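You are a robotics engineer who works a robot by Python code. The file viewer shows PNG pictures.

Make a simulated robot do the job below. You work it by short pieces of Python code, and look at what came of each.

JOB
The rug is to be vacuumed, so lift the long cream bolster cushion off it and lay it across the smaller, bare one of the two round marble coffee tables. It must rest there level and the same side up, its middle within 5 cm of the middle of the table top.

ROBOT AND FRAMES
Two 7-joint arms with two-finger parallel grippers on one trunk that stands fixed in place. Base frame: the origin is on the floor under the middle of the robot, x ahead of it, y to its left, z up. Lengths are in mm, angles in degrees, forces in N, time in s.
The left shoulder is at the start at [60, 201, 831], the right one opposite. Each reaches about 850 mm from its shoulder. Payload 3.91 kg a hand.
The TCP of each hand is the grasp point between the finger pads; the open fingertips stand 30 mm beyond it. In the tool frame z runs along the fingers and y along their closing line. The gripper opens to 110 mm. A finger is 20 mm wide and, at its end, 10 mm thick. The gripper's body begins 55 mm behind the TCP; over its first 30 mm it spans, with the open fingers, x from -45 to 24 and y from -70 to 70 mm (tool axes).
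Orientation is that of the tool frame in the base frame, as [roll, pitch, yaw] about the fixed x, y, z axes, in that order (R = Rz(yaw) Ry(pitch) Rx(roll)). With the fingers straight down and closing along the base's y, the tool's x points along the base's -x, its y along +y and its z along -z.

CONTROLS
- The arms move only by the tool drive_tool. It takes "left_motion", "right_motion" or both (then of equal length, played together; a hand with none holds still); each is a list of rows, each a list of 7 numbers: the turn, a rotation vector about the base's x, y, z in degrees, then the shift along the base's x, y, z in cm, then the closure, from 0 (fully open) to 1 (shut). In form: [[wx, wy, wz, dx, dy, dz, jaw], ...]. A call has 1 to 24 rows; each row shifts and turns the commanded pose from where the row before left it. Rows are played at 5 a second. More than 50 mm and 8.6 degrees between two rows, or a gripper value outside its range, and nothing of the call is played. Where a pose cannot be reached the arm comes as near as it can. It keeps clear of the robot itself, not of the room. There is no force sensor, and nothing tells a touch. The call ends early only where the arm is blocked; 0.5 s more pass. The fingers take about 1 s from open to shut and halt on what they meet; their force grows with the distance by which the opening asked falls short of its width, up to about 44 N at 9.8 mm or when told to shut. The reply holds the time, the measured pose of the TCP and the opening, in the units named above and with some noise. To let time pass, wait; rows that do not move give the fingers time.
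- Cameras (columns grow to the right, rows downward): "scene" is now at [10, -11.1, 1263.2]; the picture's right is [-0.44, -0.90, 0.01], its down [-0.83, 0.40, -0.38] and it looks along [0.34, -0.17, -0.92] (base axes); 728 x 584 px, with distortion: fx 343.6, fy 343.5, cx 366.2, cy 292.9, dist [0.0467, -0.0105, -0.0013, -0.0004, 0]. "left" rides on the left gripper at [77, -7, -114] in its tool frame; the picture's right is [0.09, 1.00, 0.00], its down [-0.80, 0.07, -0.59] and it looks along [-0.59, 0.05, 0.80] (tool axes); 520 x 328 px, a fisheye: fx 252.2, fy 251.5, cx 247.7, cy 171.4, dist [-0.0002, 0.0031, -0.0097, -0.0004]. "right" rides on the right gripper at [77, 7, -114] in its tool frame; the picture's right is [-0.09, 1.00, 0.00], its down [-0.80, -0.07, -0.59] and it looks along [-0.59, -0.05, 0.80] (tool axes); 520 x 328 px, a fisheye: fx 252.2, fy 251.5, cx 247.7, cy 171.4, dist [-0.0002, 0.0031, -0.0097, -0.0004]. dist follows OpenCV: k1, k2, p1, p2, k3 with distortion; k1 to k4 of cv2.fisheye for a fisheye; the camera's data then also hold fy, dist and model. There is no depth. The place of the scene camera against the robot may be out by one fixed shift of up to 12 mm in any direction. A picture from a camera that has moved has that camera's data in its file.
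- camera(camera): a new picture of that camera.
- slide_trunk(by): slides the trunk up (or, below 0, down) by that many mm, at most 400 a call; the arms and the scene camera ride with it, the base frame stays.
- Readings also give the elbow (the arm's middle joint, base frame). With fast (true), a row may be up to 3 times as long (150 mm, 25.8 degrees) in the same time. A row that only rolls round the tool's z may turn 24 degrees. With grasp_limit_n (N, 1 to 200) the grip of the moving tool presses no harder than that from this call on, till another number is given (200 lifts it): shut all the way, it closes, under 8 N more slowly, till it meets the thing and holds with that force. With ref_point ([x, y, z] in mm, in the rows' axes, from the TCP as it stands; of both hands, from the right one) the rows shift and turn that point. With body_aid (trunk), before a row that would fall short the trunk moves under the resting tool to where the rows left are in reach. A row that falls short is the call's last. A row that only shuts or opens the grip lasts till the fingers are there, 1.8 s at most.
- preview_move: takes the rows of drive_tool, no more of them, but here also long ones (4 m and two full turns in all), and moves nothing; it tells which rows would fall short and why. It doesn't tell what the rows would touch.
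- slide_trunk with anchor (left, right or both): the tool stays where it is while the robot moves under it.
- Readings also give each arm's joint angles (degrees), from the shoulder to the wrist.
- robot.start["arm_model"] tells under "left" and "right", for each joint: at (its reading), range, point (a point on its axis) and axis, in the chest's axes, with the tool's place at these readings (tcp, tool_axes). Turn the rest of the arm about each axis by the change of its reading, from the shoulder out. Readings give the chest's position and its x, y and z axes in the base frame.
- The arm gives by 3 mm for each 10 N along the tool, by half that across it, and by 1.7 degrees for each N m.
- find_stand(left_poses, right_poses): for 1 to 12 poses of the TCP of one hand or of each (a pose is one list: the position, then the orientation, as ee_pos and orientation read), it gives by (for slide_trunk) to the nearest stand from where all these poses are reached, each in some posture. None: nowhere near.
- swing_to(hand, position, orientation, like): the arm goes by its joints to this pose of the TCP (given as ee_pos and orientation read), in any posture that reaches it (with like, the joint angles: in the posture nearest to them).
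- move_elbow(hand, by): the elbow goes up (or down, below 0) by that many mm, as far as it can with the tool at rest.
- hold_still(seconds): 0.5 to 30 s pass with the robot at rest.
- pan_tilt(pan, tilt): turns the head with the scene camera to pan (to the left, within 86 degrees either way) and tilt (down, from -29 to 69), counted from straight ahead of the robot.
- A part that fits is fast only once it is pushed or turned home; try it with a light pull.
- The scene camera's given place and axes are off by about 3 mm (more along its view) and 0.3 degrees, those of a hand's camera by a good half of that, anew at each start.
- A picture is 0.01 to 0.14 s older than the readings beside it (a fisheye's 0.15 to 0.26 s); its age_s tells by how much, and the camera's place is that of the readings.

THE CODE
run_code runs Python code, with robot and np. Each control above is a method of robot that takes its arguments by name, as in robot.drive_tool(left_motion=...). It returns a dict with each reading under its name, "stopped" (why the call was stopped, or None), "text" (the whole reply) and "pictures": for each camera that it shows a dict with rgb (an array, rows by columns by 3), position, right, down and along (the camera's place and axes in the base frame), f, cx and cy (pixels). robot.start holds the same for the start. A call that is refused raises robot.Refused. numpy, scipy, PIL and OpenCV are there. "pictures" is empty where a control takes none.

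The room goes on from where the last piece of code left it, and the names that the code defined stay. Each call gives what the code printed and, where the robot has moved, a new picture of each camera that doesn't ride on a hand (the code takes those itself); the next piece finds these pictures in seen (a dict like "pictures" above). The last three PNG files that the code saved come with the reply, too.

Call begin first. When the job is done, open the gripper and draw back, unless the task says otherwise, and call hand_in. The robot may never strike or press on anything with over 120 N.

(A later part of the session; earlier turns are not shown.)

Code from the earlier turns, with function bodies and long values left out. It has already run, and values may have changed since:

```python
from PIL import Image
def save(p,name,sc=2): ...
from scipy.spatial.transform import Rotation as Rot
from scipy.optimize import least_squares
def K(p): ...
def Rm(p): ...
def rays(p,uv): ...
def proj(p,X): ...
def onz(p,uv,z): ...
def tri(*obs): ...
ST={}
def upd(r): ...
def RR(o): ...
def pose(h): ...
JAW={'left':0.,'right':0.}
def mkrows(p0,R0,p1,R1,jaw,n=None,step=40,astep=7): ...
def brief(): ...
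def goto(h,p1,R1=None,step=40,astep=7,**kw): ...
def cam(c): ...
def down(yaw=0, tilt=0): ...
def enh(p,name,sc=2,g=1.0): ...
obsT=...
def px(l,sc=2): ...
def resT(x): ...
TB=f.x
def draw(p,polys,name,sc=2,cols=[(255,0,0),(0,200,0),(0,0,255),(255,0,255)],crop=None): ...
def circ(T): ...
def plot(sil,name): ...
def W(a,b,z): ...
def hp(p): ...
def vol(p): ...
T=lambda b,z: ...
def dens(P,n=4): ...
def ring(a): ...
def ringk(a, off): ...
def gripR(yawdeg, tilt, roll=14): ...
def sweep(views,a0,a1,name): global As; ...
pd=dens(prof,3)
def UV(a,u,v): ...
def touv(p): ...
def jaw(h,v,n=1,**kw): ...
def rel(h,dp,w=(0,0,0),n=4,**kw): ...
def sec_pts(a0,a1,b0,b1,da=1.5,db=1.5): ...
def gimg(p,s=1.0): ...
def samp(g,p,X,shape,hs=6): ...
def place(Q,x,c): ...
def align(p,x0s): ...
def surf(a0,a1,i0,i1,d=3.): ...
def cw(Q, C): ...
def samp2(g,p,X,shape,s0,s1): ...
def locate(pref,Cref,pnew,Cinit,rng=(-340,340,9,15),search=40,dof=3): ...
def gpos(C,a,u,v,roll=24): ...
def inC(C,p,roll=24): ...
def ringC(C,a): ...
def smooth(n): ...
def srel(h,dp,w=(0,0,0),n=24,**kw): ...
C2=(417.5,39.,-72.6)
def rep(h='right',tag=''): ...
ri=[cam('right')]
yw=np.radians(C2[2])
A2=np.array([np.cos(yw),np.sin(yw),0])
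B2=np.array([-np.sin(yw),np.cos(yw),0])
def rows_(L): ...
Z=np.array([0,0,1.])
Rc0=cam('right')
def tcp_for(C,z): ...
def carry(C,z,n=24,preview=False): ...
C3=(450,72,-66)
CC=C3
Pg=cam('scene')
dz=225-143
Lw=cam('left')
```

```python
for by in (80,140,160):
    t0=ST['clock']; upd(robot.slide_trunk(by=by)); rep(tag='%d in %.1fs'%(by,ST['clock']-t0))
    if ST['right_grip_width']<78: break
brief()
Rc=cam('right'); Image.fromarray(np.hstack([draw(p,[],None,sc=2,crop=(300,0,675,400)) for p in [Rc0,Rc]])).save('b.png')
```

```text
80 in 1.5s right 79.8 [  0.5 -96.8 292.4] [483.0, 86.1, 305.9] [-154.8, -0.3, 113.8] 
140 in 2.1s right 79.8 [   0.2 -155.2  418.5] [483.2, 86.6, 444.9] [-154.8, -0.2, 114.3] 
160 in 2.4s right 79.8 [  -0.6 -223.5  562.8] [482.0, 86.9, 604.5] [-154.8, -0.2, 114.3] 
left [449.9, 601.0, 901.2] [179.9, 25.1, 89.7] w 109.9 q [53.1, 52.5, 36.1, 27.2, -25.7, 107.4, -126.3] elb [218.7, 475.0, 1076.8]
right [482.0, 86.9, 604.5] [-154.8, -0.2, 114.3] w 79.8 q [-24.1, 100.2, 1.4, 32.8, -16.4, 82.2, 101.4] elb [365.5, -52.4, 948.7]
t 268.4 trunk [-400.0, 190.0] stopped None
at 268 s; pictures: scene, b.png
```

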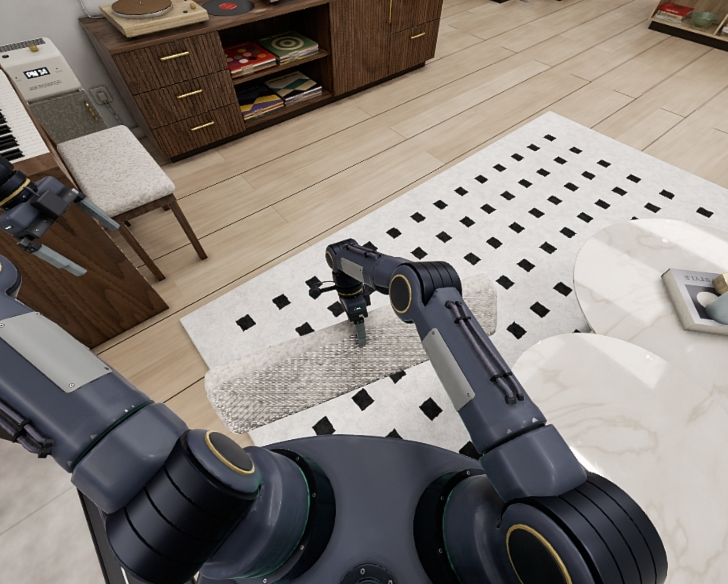

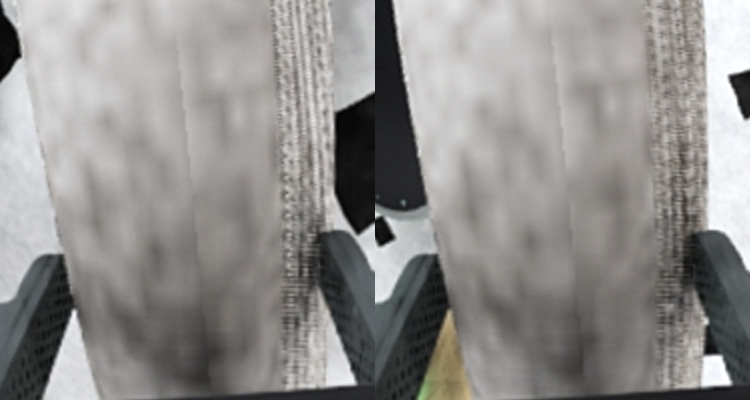

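```python
upd(robot.slide_trunk(by=60)); rep()
carry(C3,728,n=12); rep()
C4=(455,-230,-86); C5=(299,-584,-100)
p0,_=pose('right'); pa=tcp_for(C4,728); pb=tcp_for(C5,728); pc=tcp_for(C5,640)
rows=[list(map(float,np.r_[0,0,(C4[2]-C3[2])/6,(pa-p0)/60,1]))]*6+[list(map(float,np.r_[0,0,(C5[2]-C4[2])/6,(pb-pa)/60,1]))]*6+[list(map(float,np.r_[0,0,0,(pc-pb)/20,1]))]*2
print(robot.preview_move(right_motion=rows)['text'])
upd(robot.pan_tilt(pan=-30,tilt=60)); Pg=cam('scene'); rep()
dz=728-143
draw(Pg,[np.vstack([ringC(C3+(dz,),a) for a in(-365,0,365)]),circ(TB),cw([(a,b,10) for a in np.arange(-410,411,10) for b in(-90,75)],C5+(510,))],'a.png')
```

```text
right 79.8 [  -2.  -248.9  616.8] [481.3, 88.1, 664.2] [-154.8, -0.2, 114.3] 
 right 79.8 [   2.1 -276.   675.8] [483.2, 84.5, 729.1] [-154.8, -0.2, 114.3] 
every row is in reach
 right 79.8 [   1.9 -276.   675.8] [483.1, 84.7, 729.1] [-154.8, -0.2, 114.3]
at 274 s; pictures: scene, a.png
```

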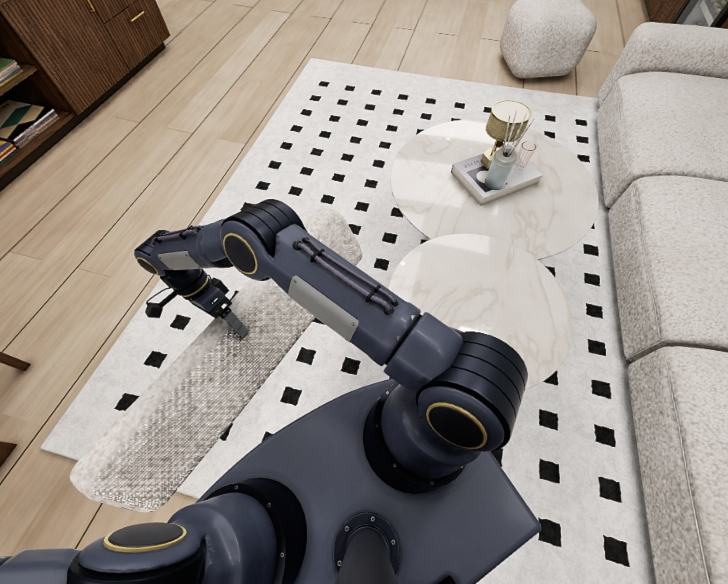

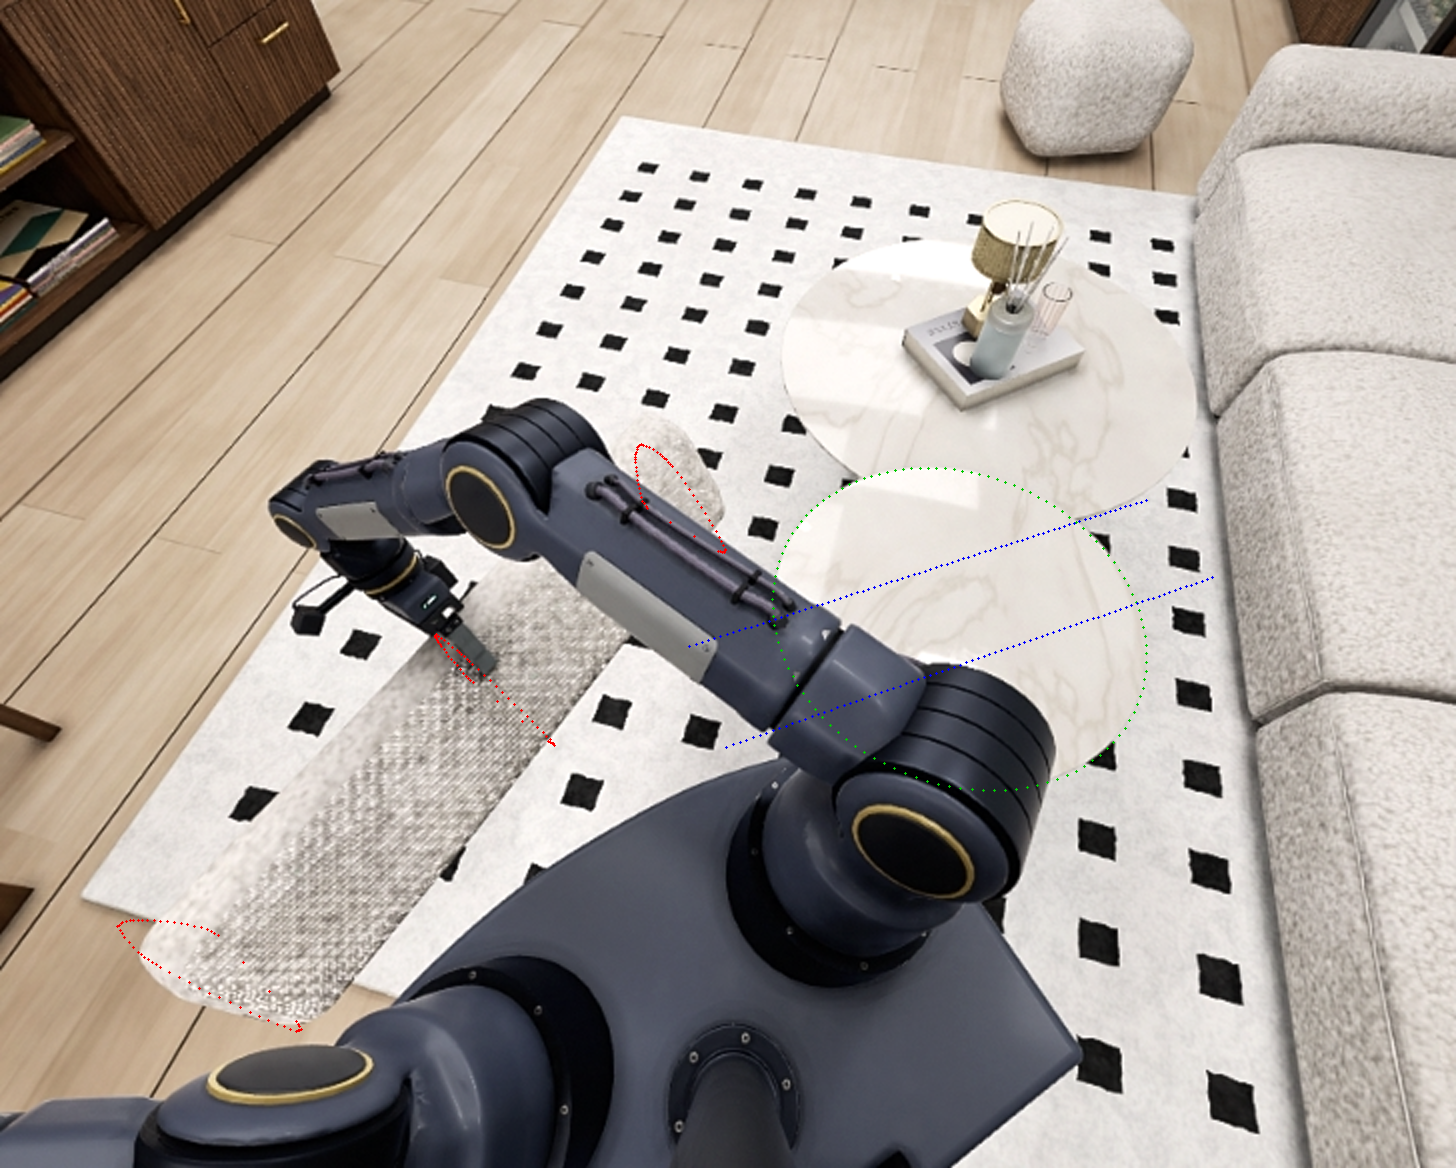

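```python
carry(C4,730,n=24); CC=C4; rep(); brief()
upd(robot.pan_tilt(pan=-40,tilt=60)); Pg=cam('scene')
draw(Pg,[np.vstack([ringC(C4+(dz,),a) for a in(-365,0,365)]),circ(TB)],'a.png')
Rc=cam('right'); draw(Rc,[circ(TB)],'b.png')
```

```text
right 79.8 [  -0.7 -276.2  677.9] [491.0, -226.8, 731.1] [-154.6, 0.0, 94.0] 
left [449.8, 599.7, 961.4] [179.9, 25.1, 89.7] w 109.9 q [53.2, 52.6, 36.0, 27.5, -25.6, 107.1, -126.3] elb [220.8, 472.2, 1139.1]
right [491.0, -226.8, 731.1] [-154.6, 0.0, 94.0] w 79.8 q [3.2, 68.7, -8.3, 67.3, -15.7, 69.5, 91.5] elb [375.0, -263.0, 1126.4]
t 279.7 trunk [-460.0, 130.0] stopped None
at 281 s; pictures: scene, a.png, b.png
```

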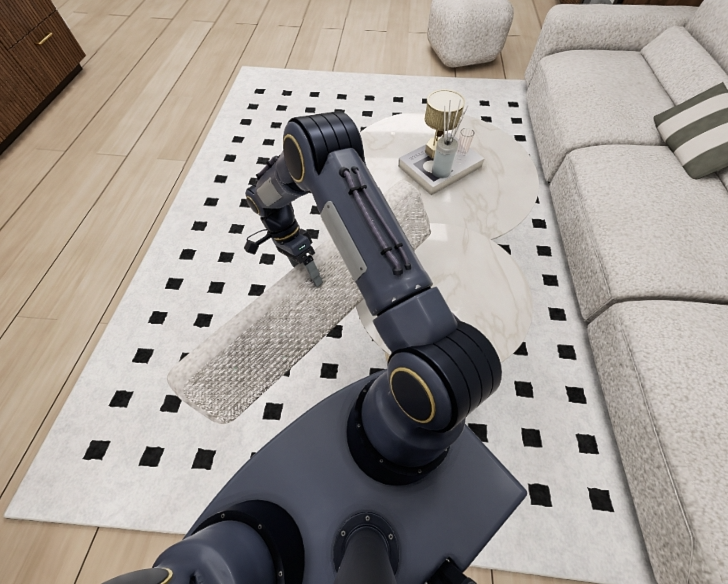

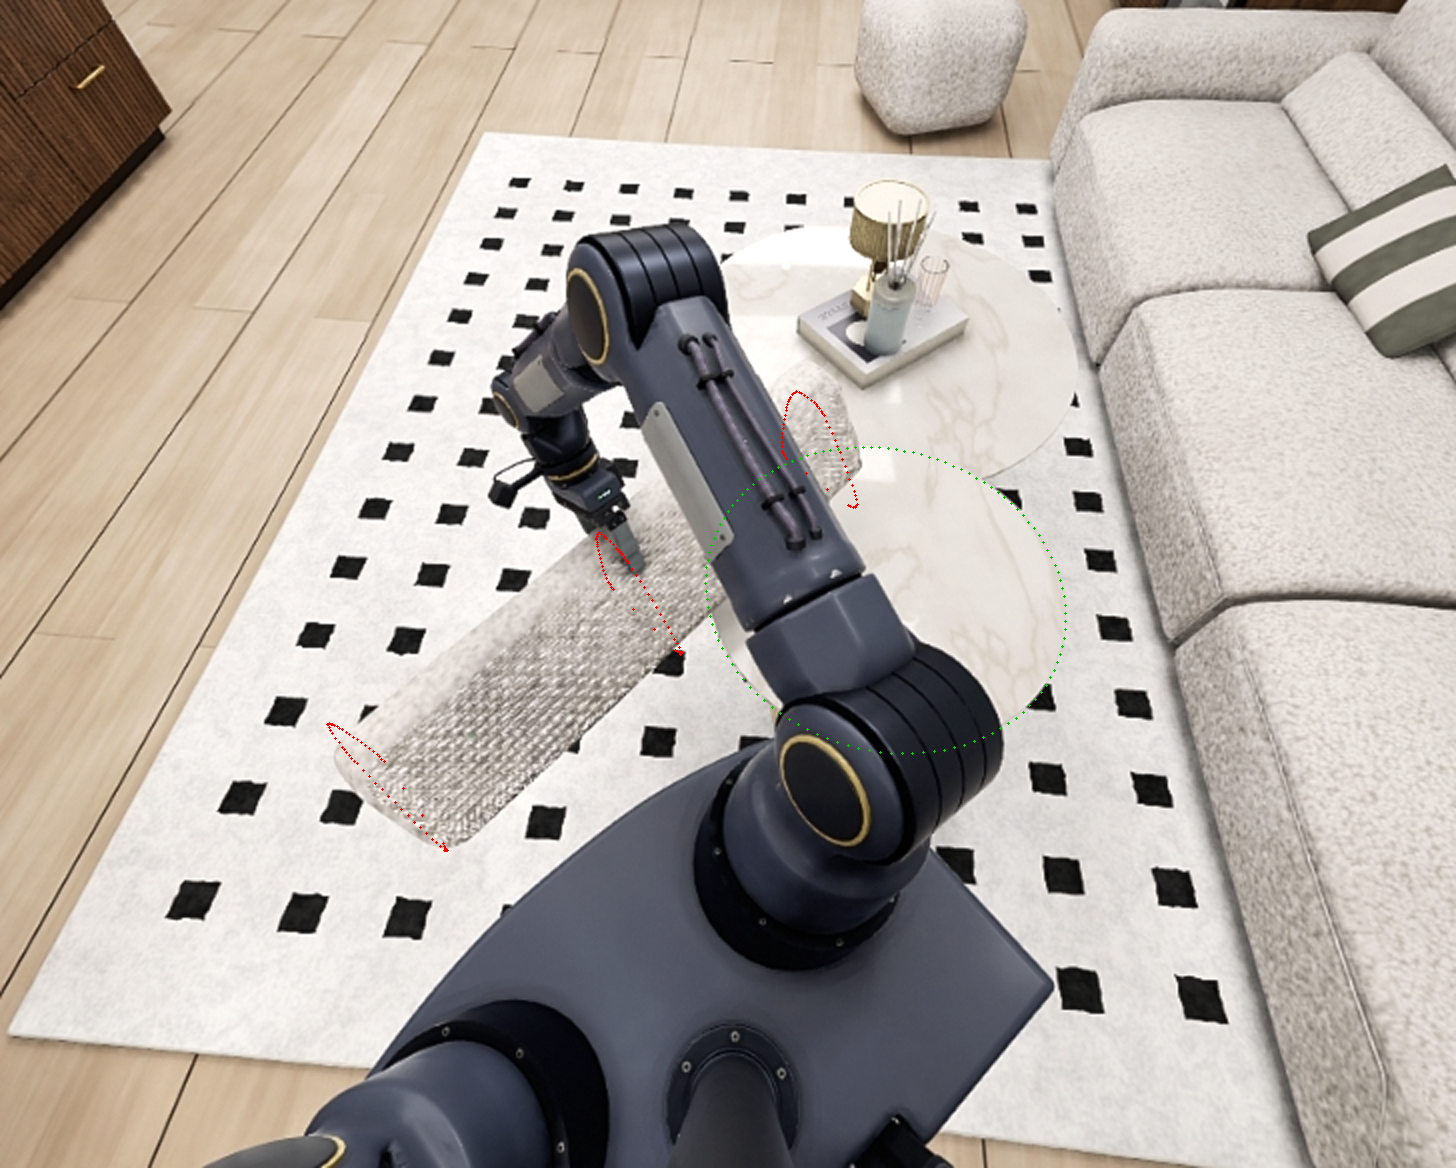

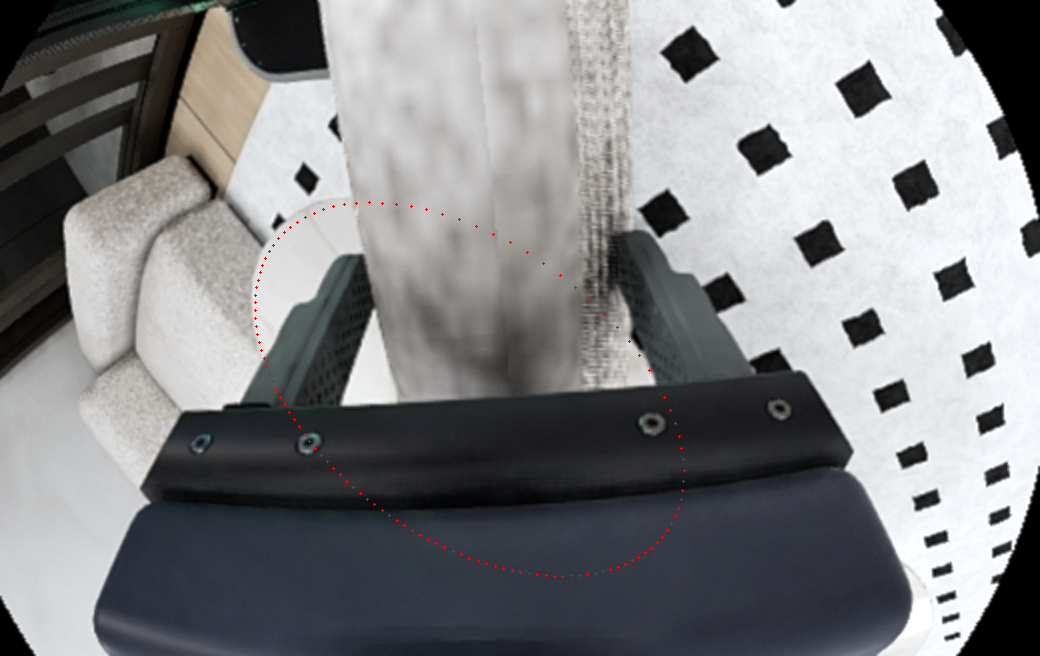

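```python
C45=tuple((np.array(C4)+np.array(C5))/2)
carry(C45,730,n=20); CC=C45; rep()
if ST['right_grip_width']>78:
    carry(C5,725,n=20); CC=C5; rep()
Gl=down(-112,50); pl=[560,120,690]
print(robot.preview_move(left_motion=mkrows(*pose('left'),[540,300,800],down(-100,35),0,n=5)+mkrows(np.array([540,300,800.]),down(-100,35),pl,Gl,0,n=5))['text'])
brief()
upd(robot.pan_tilt(pan=-55,tilt=60)); Pg=cam('scene')
draw(Pg,[np.vstack([ringC(C5+(582,),a) for a in(-365,0,365)]),circ(TB)],'a.png')
```

```text
right 79.8 [   0.7 -277.4  674.4] [410.5, -409.5, 728.5] [-154.7, -0.3, 87.0] 
 right 79.8 [  -1.2 -274.9  672.8] [333.9, -588.9, 725.9] [-155.0, -0.2, 80.3] 
every row is in reach
left [449.7, 600.3, 961.5] [179.9, 25.1, 89.7] w 109.9 q [52.9, 52.9, 35.9, 26.4, -25.7, 107.8, -126.5] elb [222.7, 468.5, 1133.0]
right [333.9, -588.9, 725.9] [-155.0, -0.2, 80.3] w 79.8 q [43.0, 60.0, -13.7, 58.2, -17.6, 69.3, 60.7] elb [273.7, -444.6, 1105.7]
t 290.0 trunk [-460.0, 130.0] stopped None
at 291 s; pictures: scene, a.png
```

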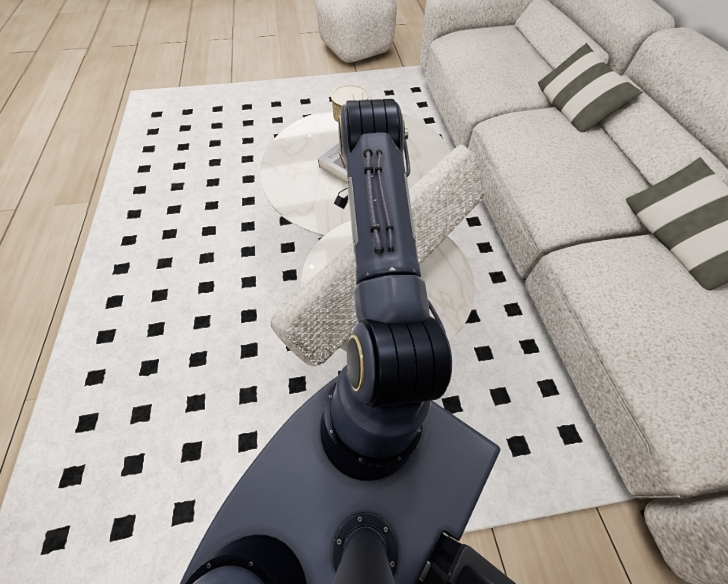

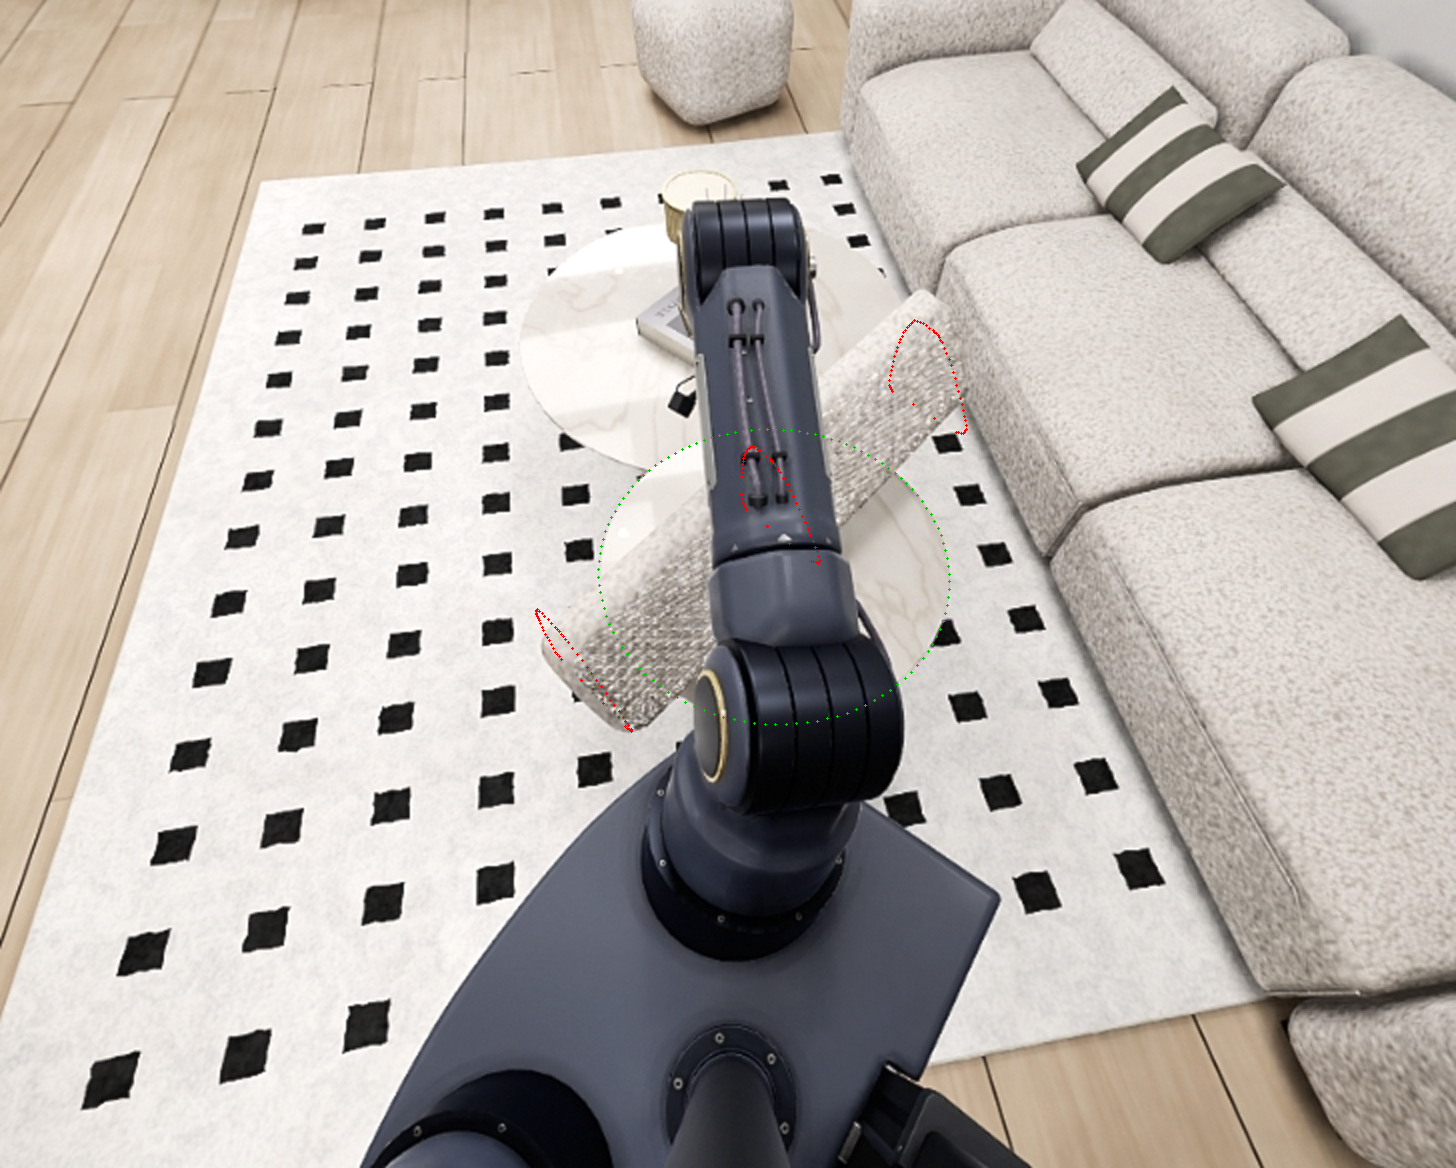

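```python
carry(C5,705,n=8); rep()
goto('left',[540,300,800],down(-100,35),step=30)
Gl=down(-112,55); pl=[570,-50,670]
t=robot.preview_move(left_motion=mkrows(*pose('left'),pl,Gl,0,n=8))['text']; print(t)
if 'every row' not in t: pl=[550,60,690]; print(robot.preview_move(left_motion=mkrows(*pose('left'),pl,Gl,0,n=8))['text'])
goto('left',pl,Gl,step=25); upd(robot.hold_still(seconds=0.5)); brief()
Lw=cam('left'); dz=ST['right_ee_pos'][2]-143
im=draw(Lw,[np.vstack([ringC(C5+(dz,),a) for a in(-365,0,365)]),circ(TB)],None,sc=4,crop=(450,100,1550,800))
Image.fromarray(im[::-1,::-1]).save('a.png')
```

```text
right 79.8 [   0.7 -264.8  654.4] [334.9, -591.0, 705.0] [-155.0, -0.2, 80.3] 
every row is in reach
left [569.4, -51.1, 669.7] [179.2, 55.0, 67.5] w 109.9 q [7.6, 105.0, 42.9, 26.1, -15.2, 73.4, -110.6] elb [385.5, 210.8, 915.8]
right [335.1, -591.5, 704.9] [-155.0, -0.2, 80.3] w 80.1 q [43.6, 62.0, -13.8, 57.3, -17.4, 67.9, 60.8] elb [274.0, -450.3, 1093.0]
t 300.6 trunk [-460.0, 130.0] stopped None
at 301 s; pictures: scene, a.png
```

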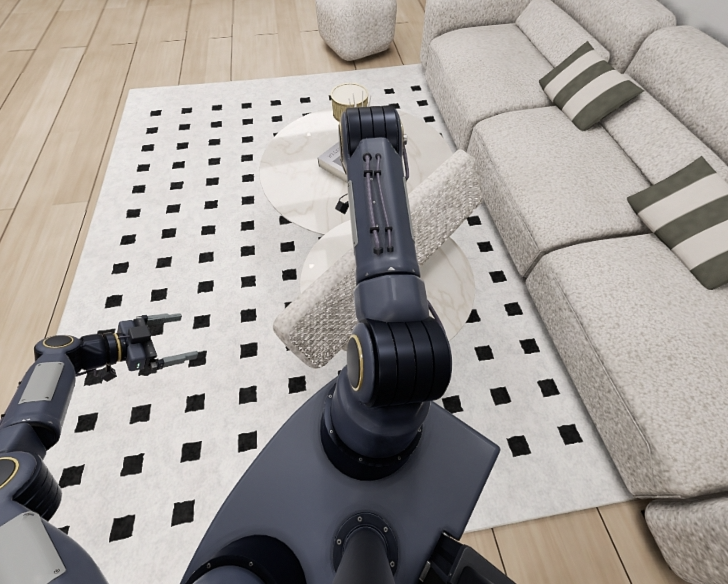

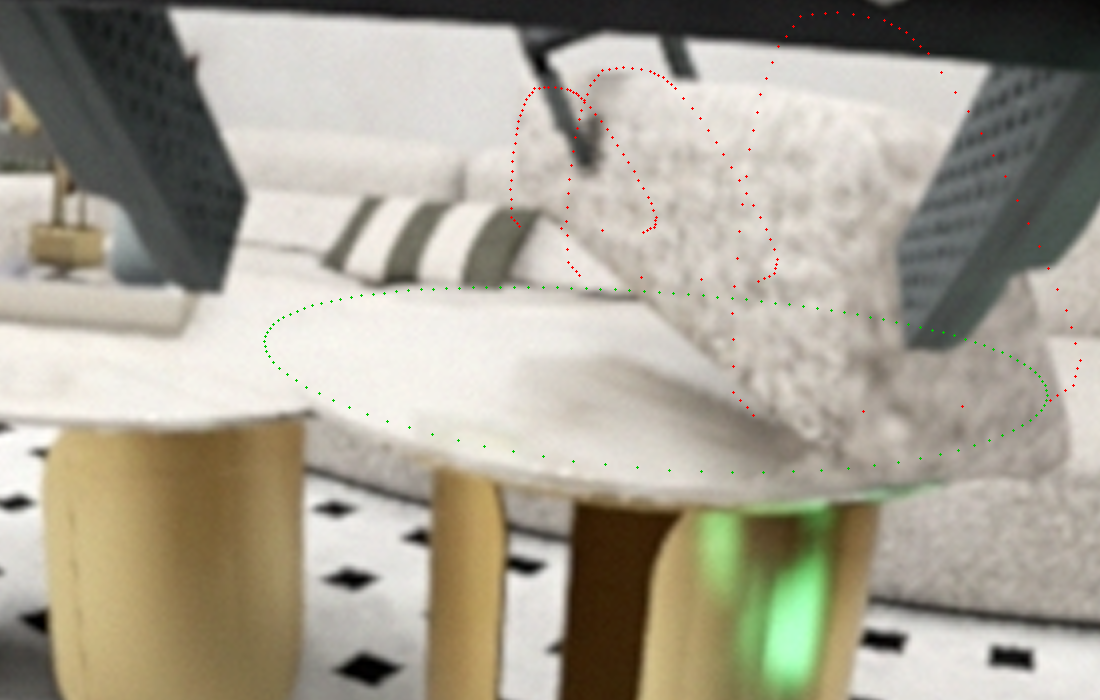

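```python
def flip(l): return [(450+1099-x,100+699-y) for x,y in l]
lt=px(flip([(330,418),(420,450),(500,473),(600,487),(700,495),(780,496),(450,298),(550,298),(630,300)]),4)
Pg=cam('scene')
obs2=[(p,px(l)) for p,l in obsT]+[(Lw,lt)]
def resT2(x):
    out=[]
    t=np.linspace(0,2*np.pi,1500); Cc=np.c_[x[0]+x[3]*np.cos(t),x[1]+x[3]*np.sin(t),np.full(len(t),x[2])]
    for p,l in obs2:
        X=Cc+(x[4:7] if p['model']!='fisheye' else 0)
        d=X-p['position']; d/=np.linalg.norm(d,axis=1)[:,None]; r_=rays(p,l)
        out.append(np.sqrt(2-2*np.clip((r_@d.T).max(1),-1,1)+1e-9)*p['f'])
    return np.r_[np.concatenate(out),x[4:7]/6]
f=least_squares(resT2,[*TB,0,0,0],loss='soft_l1',diff_step=None,x_scale=1,jac='3-point'); print(f.x,np.round(resT2(f.x),1))
TB2=f.x[:4]
def model(C): 
    out=[]
    for a in (-365,0,365):
        Q=np.array([(a,b,z) for b,z in pd]); Q[:,1]=np.where(Q[:,1]>20,Q[:,1]-12*np.clip((155-Q[:,2])/30,0,1),Q[:,1]+14*np.clip((155-Q[:,2])/30,0,1))
        out.append(Q)
    Q=np.vstack(out); c=np.array([0,20,115.])
    Q=Rot.from_euler('xy',[C[4],C[5]],degrees=True).apply(Q-c)+c
    return cw(Q,C[:4])
Cx=C5+(dz,2,-7)
im=draw(Lw,[model(Cx),circ(TB2)],None,sc=4,crop=(450,100,1550,800)); Image.fromarray(im[::-1,::-1]).save('a.png')
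draw(Pg,[model(Cx),circ(TB2)],'b.png',sc=3,crop=(700,350,1550,1200))
```

```text
[ 290.2 -583.5  509.8  286.5   13.3   -8.3    2.3] [ 1.6  1.3  0.1  2.8  1.5  0.9  0.4  0.5  0.8  0.6  0.1  0.1  1.1  0.2  1.9  0.   0.1  0.3  0.8  0.1  0.6  0.4  0.1  0.4  0.2  1.1  0.4  0.3  0.3  0.1  0.1
  0.1  1.5  0.7  0.6  1.2  0.9  0.   1.8  0.9  2.   1.3  0.6  0.3  0.2  0.8  0.2  1.4  2.1  0.7  0.8  2.8  0.9  1.   0.4  1.1  0.6  0.6  0.6  0.2  0.3  0.1
  2.2 -1.4  0.4]
at 301 s; pictures: a.png, b.png
```

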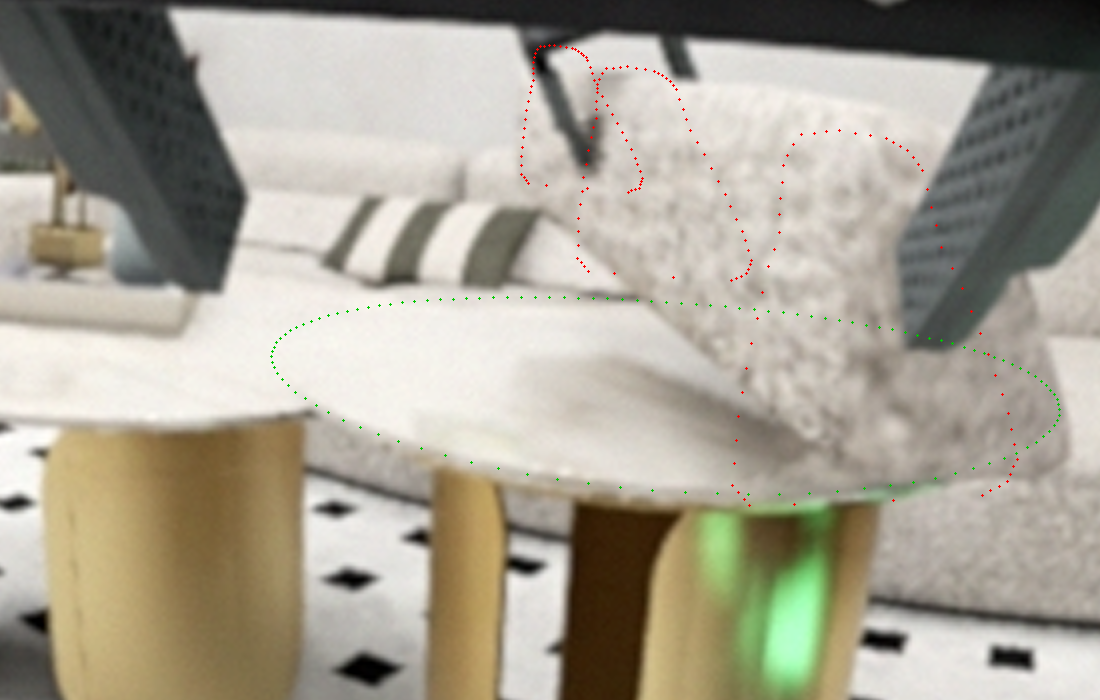

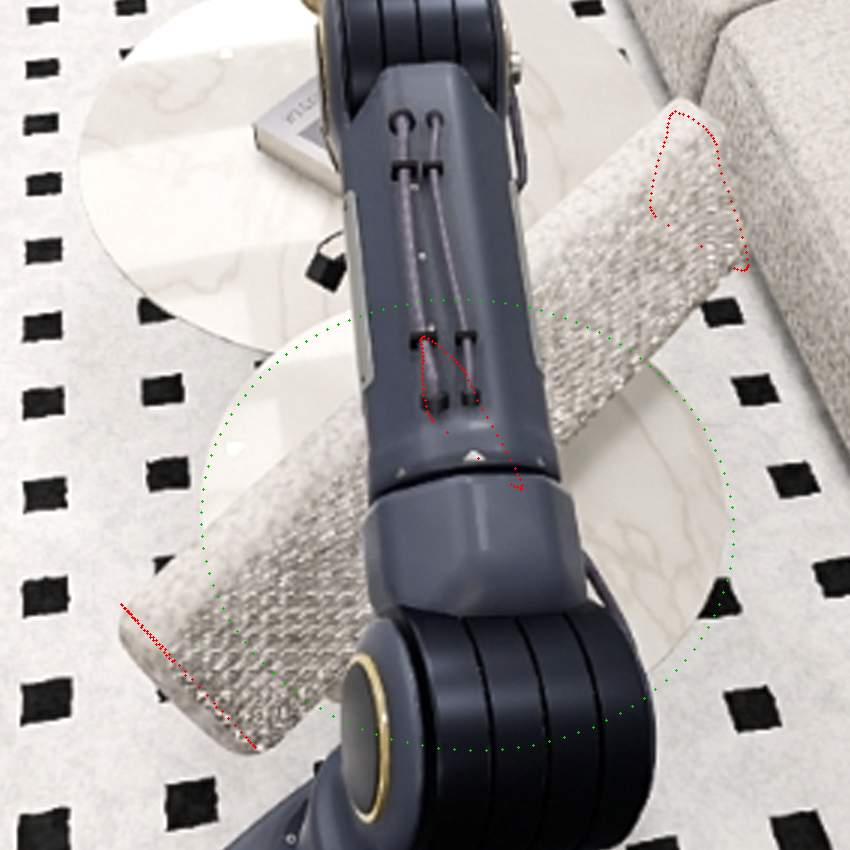

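```python
C6=(293,-584,-100); yw=np.radians(C6[2]); A6=np.array([np.cos(yw),np.sin(yw),0]); B6=np.array([-np.sin(yw),np.cos(yw),0])
p0,_=pose('right'); srel('right',tcp_for(C6,680)-p0,5*B6,n=16); CC=C6; rep()
upd(robot.hold_still(seconds=0.5)); Lw=cam('left'); dz=ST['right_ee_pos'][2]-143
im=draw(Lw,[model(C6+(dz,2,-1)),circ(TB2)],None,sc=4,crop=(450,100,1550,800)); Image.fromarray(im[::-1,::-1]).save('a.png')
Rc=cam('right'); draw(Rc,[circ(TB2)],'b.png')
```

```text
right 79.8 [  -0.3 -256.3  631.7] [327.2, -589.7, 680.8] [-155.1, -5.0, 80.1]
at 305 s; pictures: scene, a.png, b.png
```

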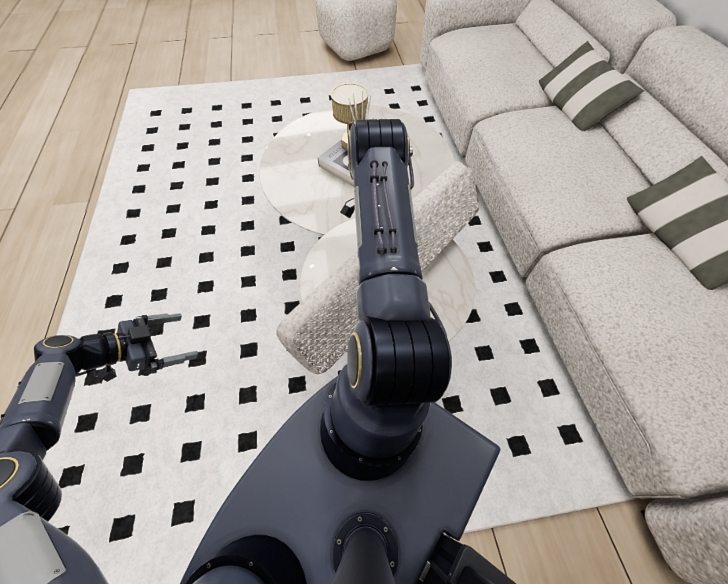

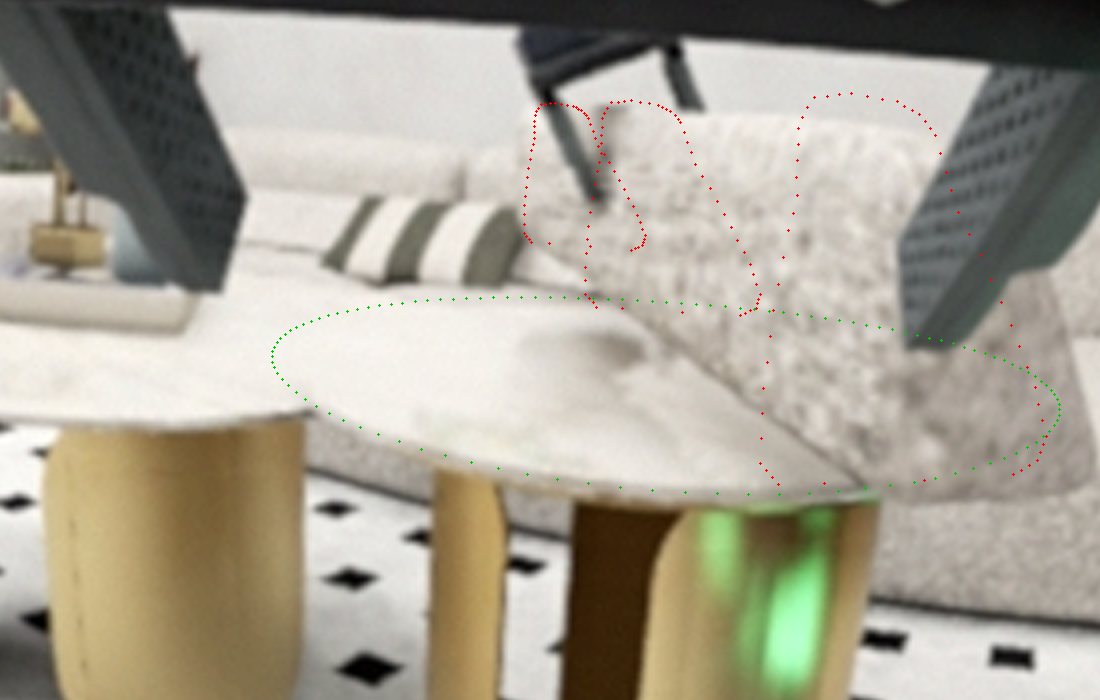

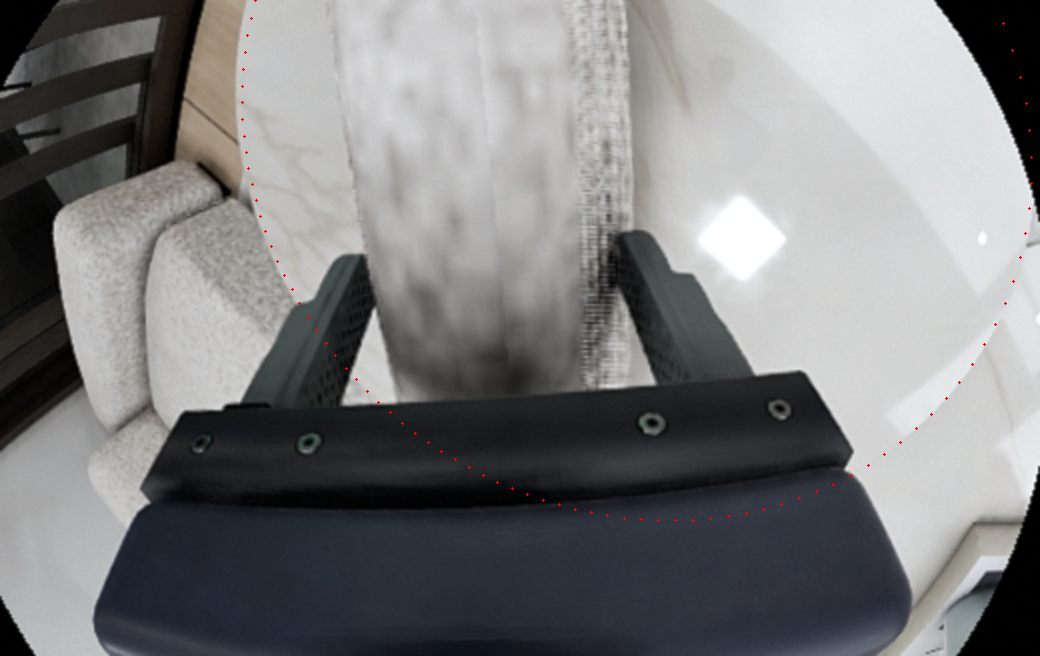

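```python
z0=ST['right_ee_pos'][2]; tot=0; li=[]
for d,w in ((14,1.5*B6-1*A6),(10,-1*A6),(7,0*A6),(6,0*A6)):
    rel('right',[0,0,-d],w=w,n=5); tot+=d; rep(tag='lag %.1f'%(ST['right_ee_pos'][2]-(z0-tot))); li.append(cam('left'))
    if ST['right_ee_pos'][2]-(z0-tot)>3: break
t=[draw(p,[],None,sc=3,crop=(330,200,1030,560))[::-1,::-1] for p in li]
while len(t)<4: t.append(t[-1])
Image.fromarray(np.vstack([np.hstack(t[:2]),np.hstack(t[2:])])).save('a.png')
Rc=cam('right'); enh(Rc,'b.png')
```

```text
lag -0.6 right 79.8 [  -0.9 -249.5  618.6] [327.9, -589.2, 666.1] [-154.2, -6.8, 80.0] 
lag -0.9 right 79.8 [   0.9 -245.2  609.3] [327.6, -591.0, 655.8] [-153.1, -6.4, 79.8] 
lag 5.5 right 67.3 [  -0.7 -243.1  609.6] [329.9, -589.8, 655.2] [-152.3, -6.3, 79.9]
at 310 s; pictures: scene, a.png, b.png
```

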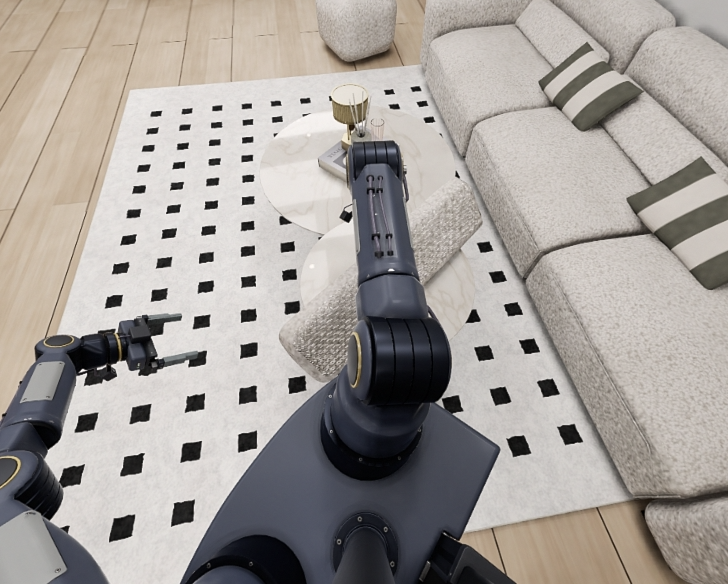

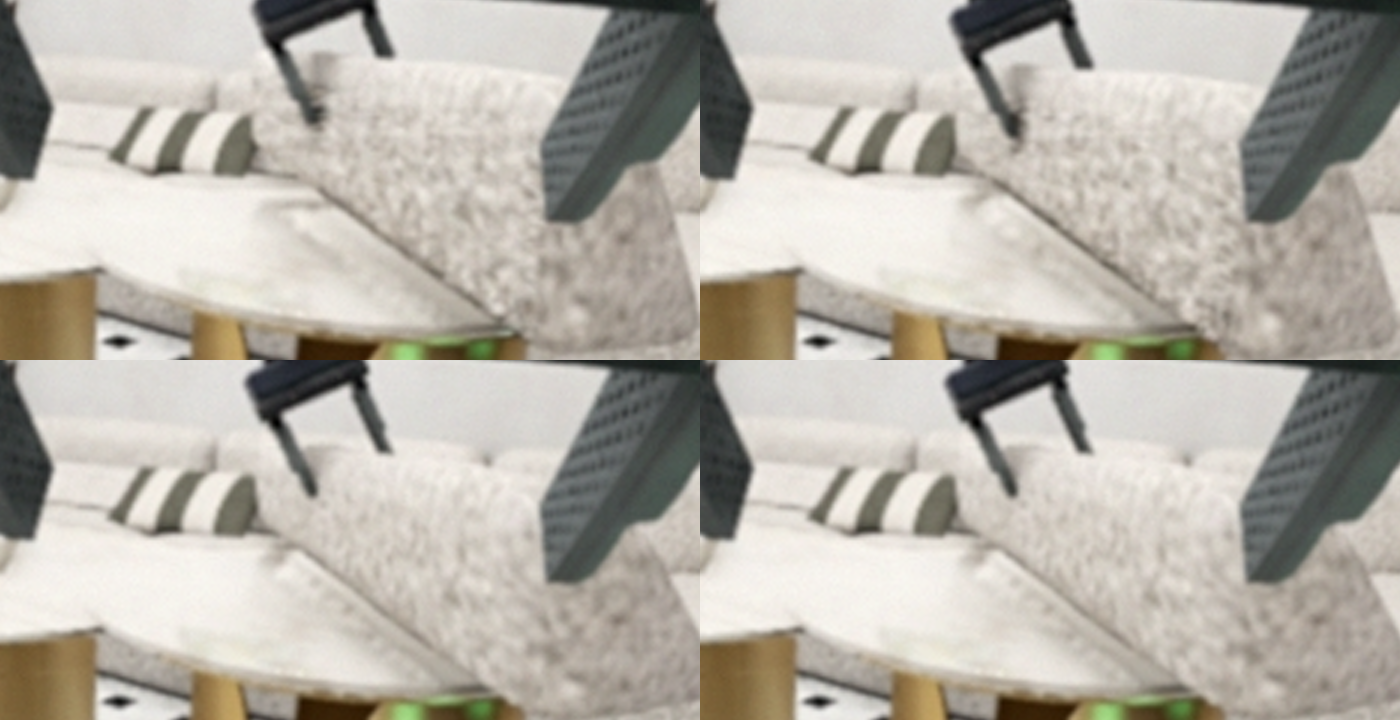

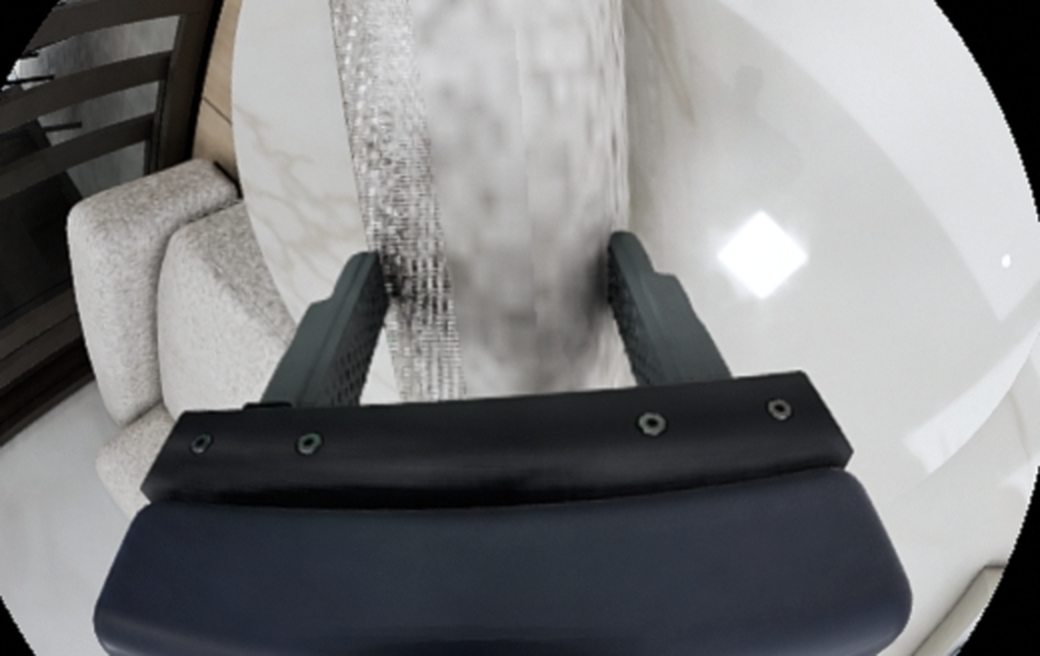

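```python
rows=[[0,0,0,0,0,0.03,float(j)] for j in np.linspace(0.42,0,12)]
upd(robot.drive_tool(right_motion=rows)); JAW['right']=0.0; upd(robot.hold_still(seconds=1)); rep(tag='open')
Ra=cam('right'); Lw=cam('left')
enh(Ra,'b.png')
Image.fromarray(draw(Lw,[circ(TB2)],None,sc=4,crop=(450,100,1550,800))[::-1,::-1]).save('a.png')
```

```text
open right 110.1 [  -1.7 -245.7  607.2] [326.7, -588.2, 654.2] [-152.7, -6.5, 80.0]
at 313 s; pictures: scene, b.png, a.png
```

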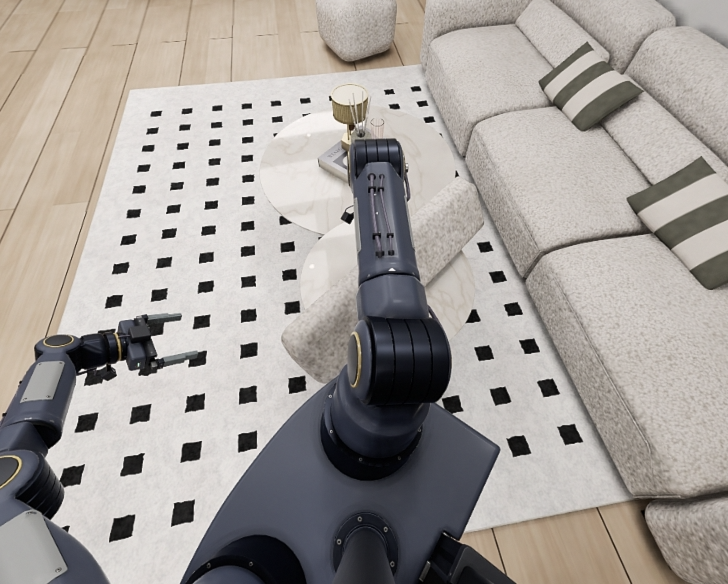

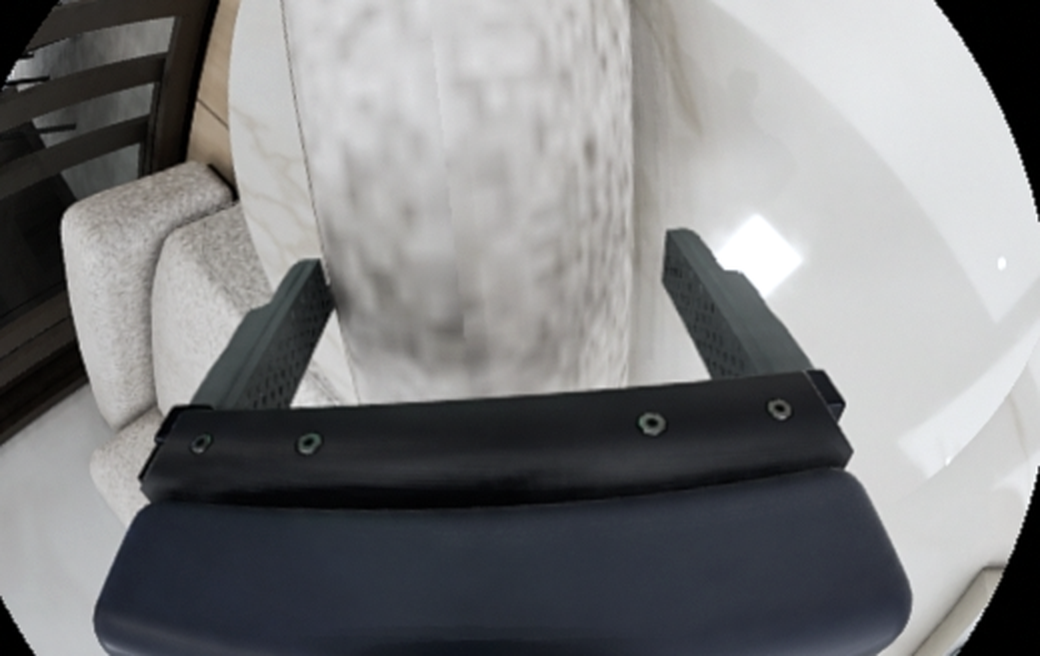

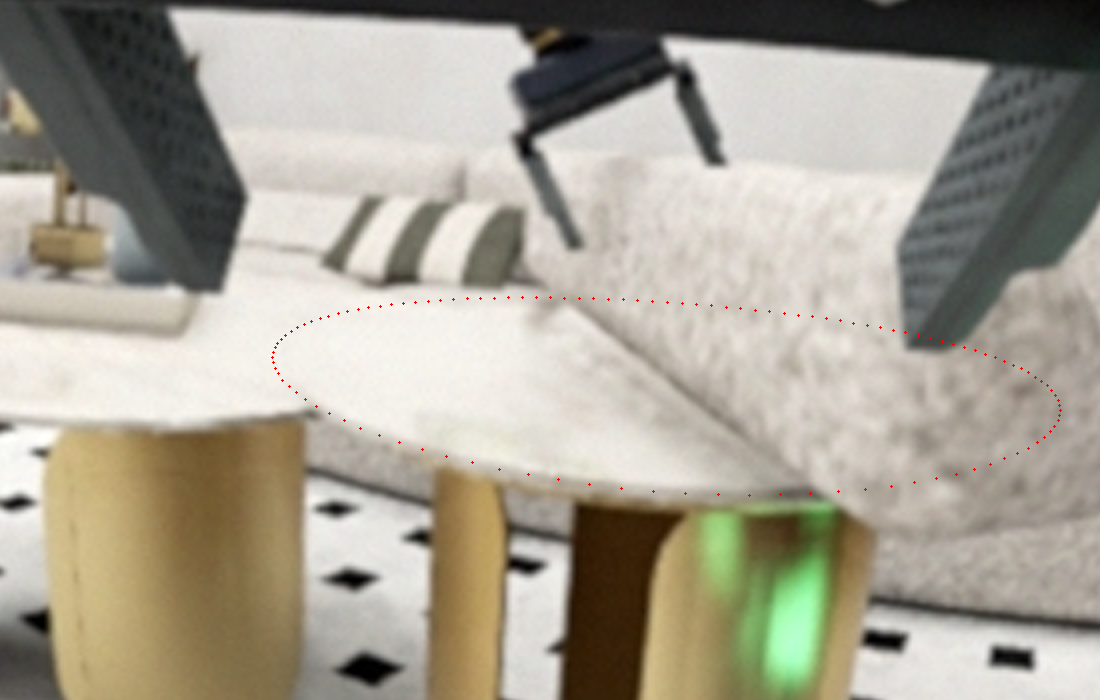

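```python
p,R_=pose('right'); M=R_.as_matrix(); uh=M[:,1]*np.sign(M[:,1]@B6)
rel('right',-25*M[:,2]-5*uh,n=5); rel('right',-50*M[:,2]+[0,0,40],n=6); rep()
goto('left',[540,250,760],down(-100,35),step=30)
goto('right',[380,-480,960],down(-100,-10),step=30); upd(robot.hold_still(seconds=0.5)); Rt=cam('right')
goto('right',[560,-130,950],down(-60,0),step=30); upd(robot.hold_still(seconds=0.5)); brief()
upd(robot.pan_tilt(pan=-62,tilt=60)); Pz=cam('scene')
Cf=(280,-582,-100,499)
draw(Pz,[np.vstack([ringC(Cf,a) for a in(-365,0,365)]),circ(TB2)],'a.png',sc=3,crop=(600,350,1550,1250))
draw(Rt,[np.vstack([ringC(Cf,a) for a in(-365,0,365)]),circ(TB2)],'b.png')
```

```text
right 110.1 [   8.6 -264.   715.4] [353.6, -603.4, 760.0] [-153.1, -6.7, 80.0] 
left [537.7, 251.8, 760.8] [-179.6, 35.5, 80.0] w 109.9 q [37.3, 67.4, 35.5, 67.2, -23.8, 64.0, -104.1] elb [308.9, 422.7, 1077.6]
right [560.7, -131.2, 950.4] [180.0, 0.2, 120.3] w 110.1 q [-6.2, 46.0, 7.3, 70.8, -25.8, 70.0, 81.8] elb [303.2, -255.0, 1251.7]
t 326.4 trunk [-465.0, 125.0] stopped None
at 327 s; pictures: scene, a.png, b.png
```

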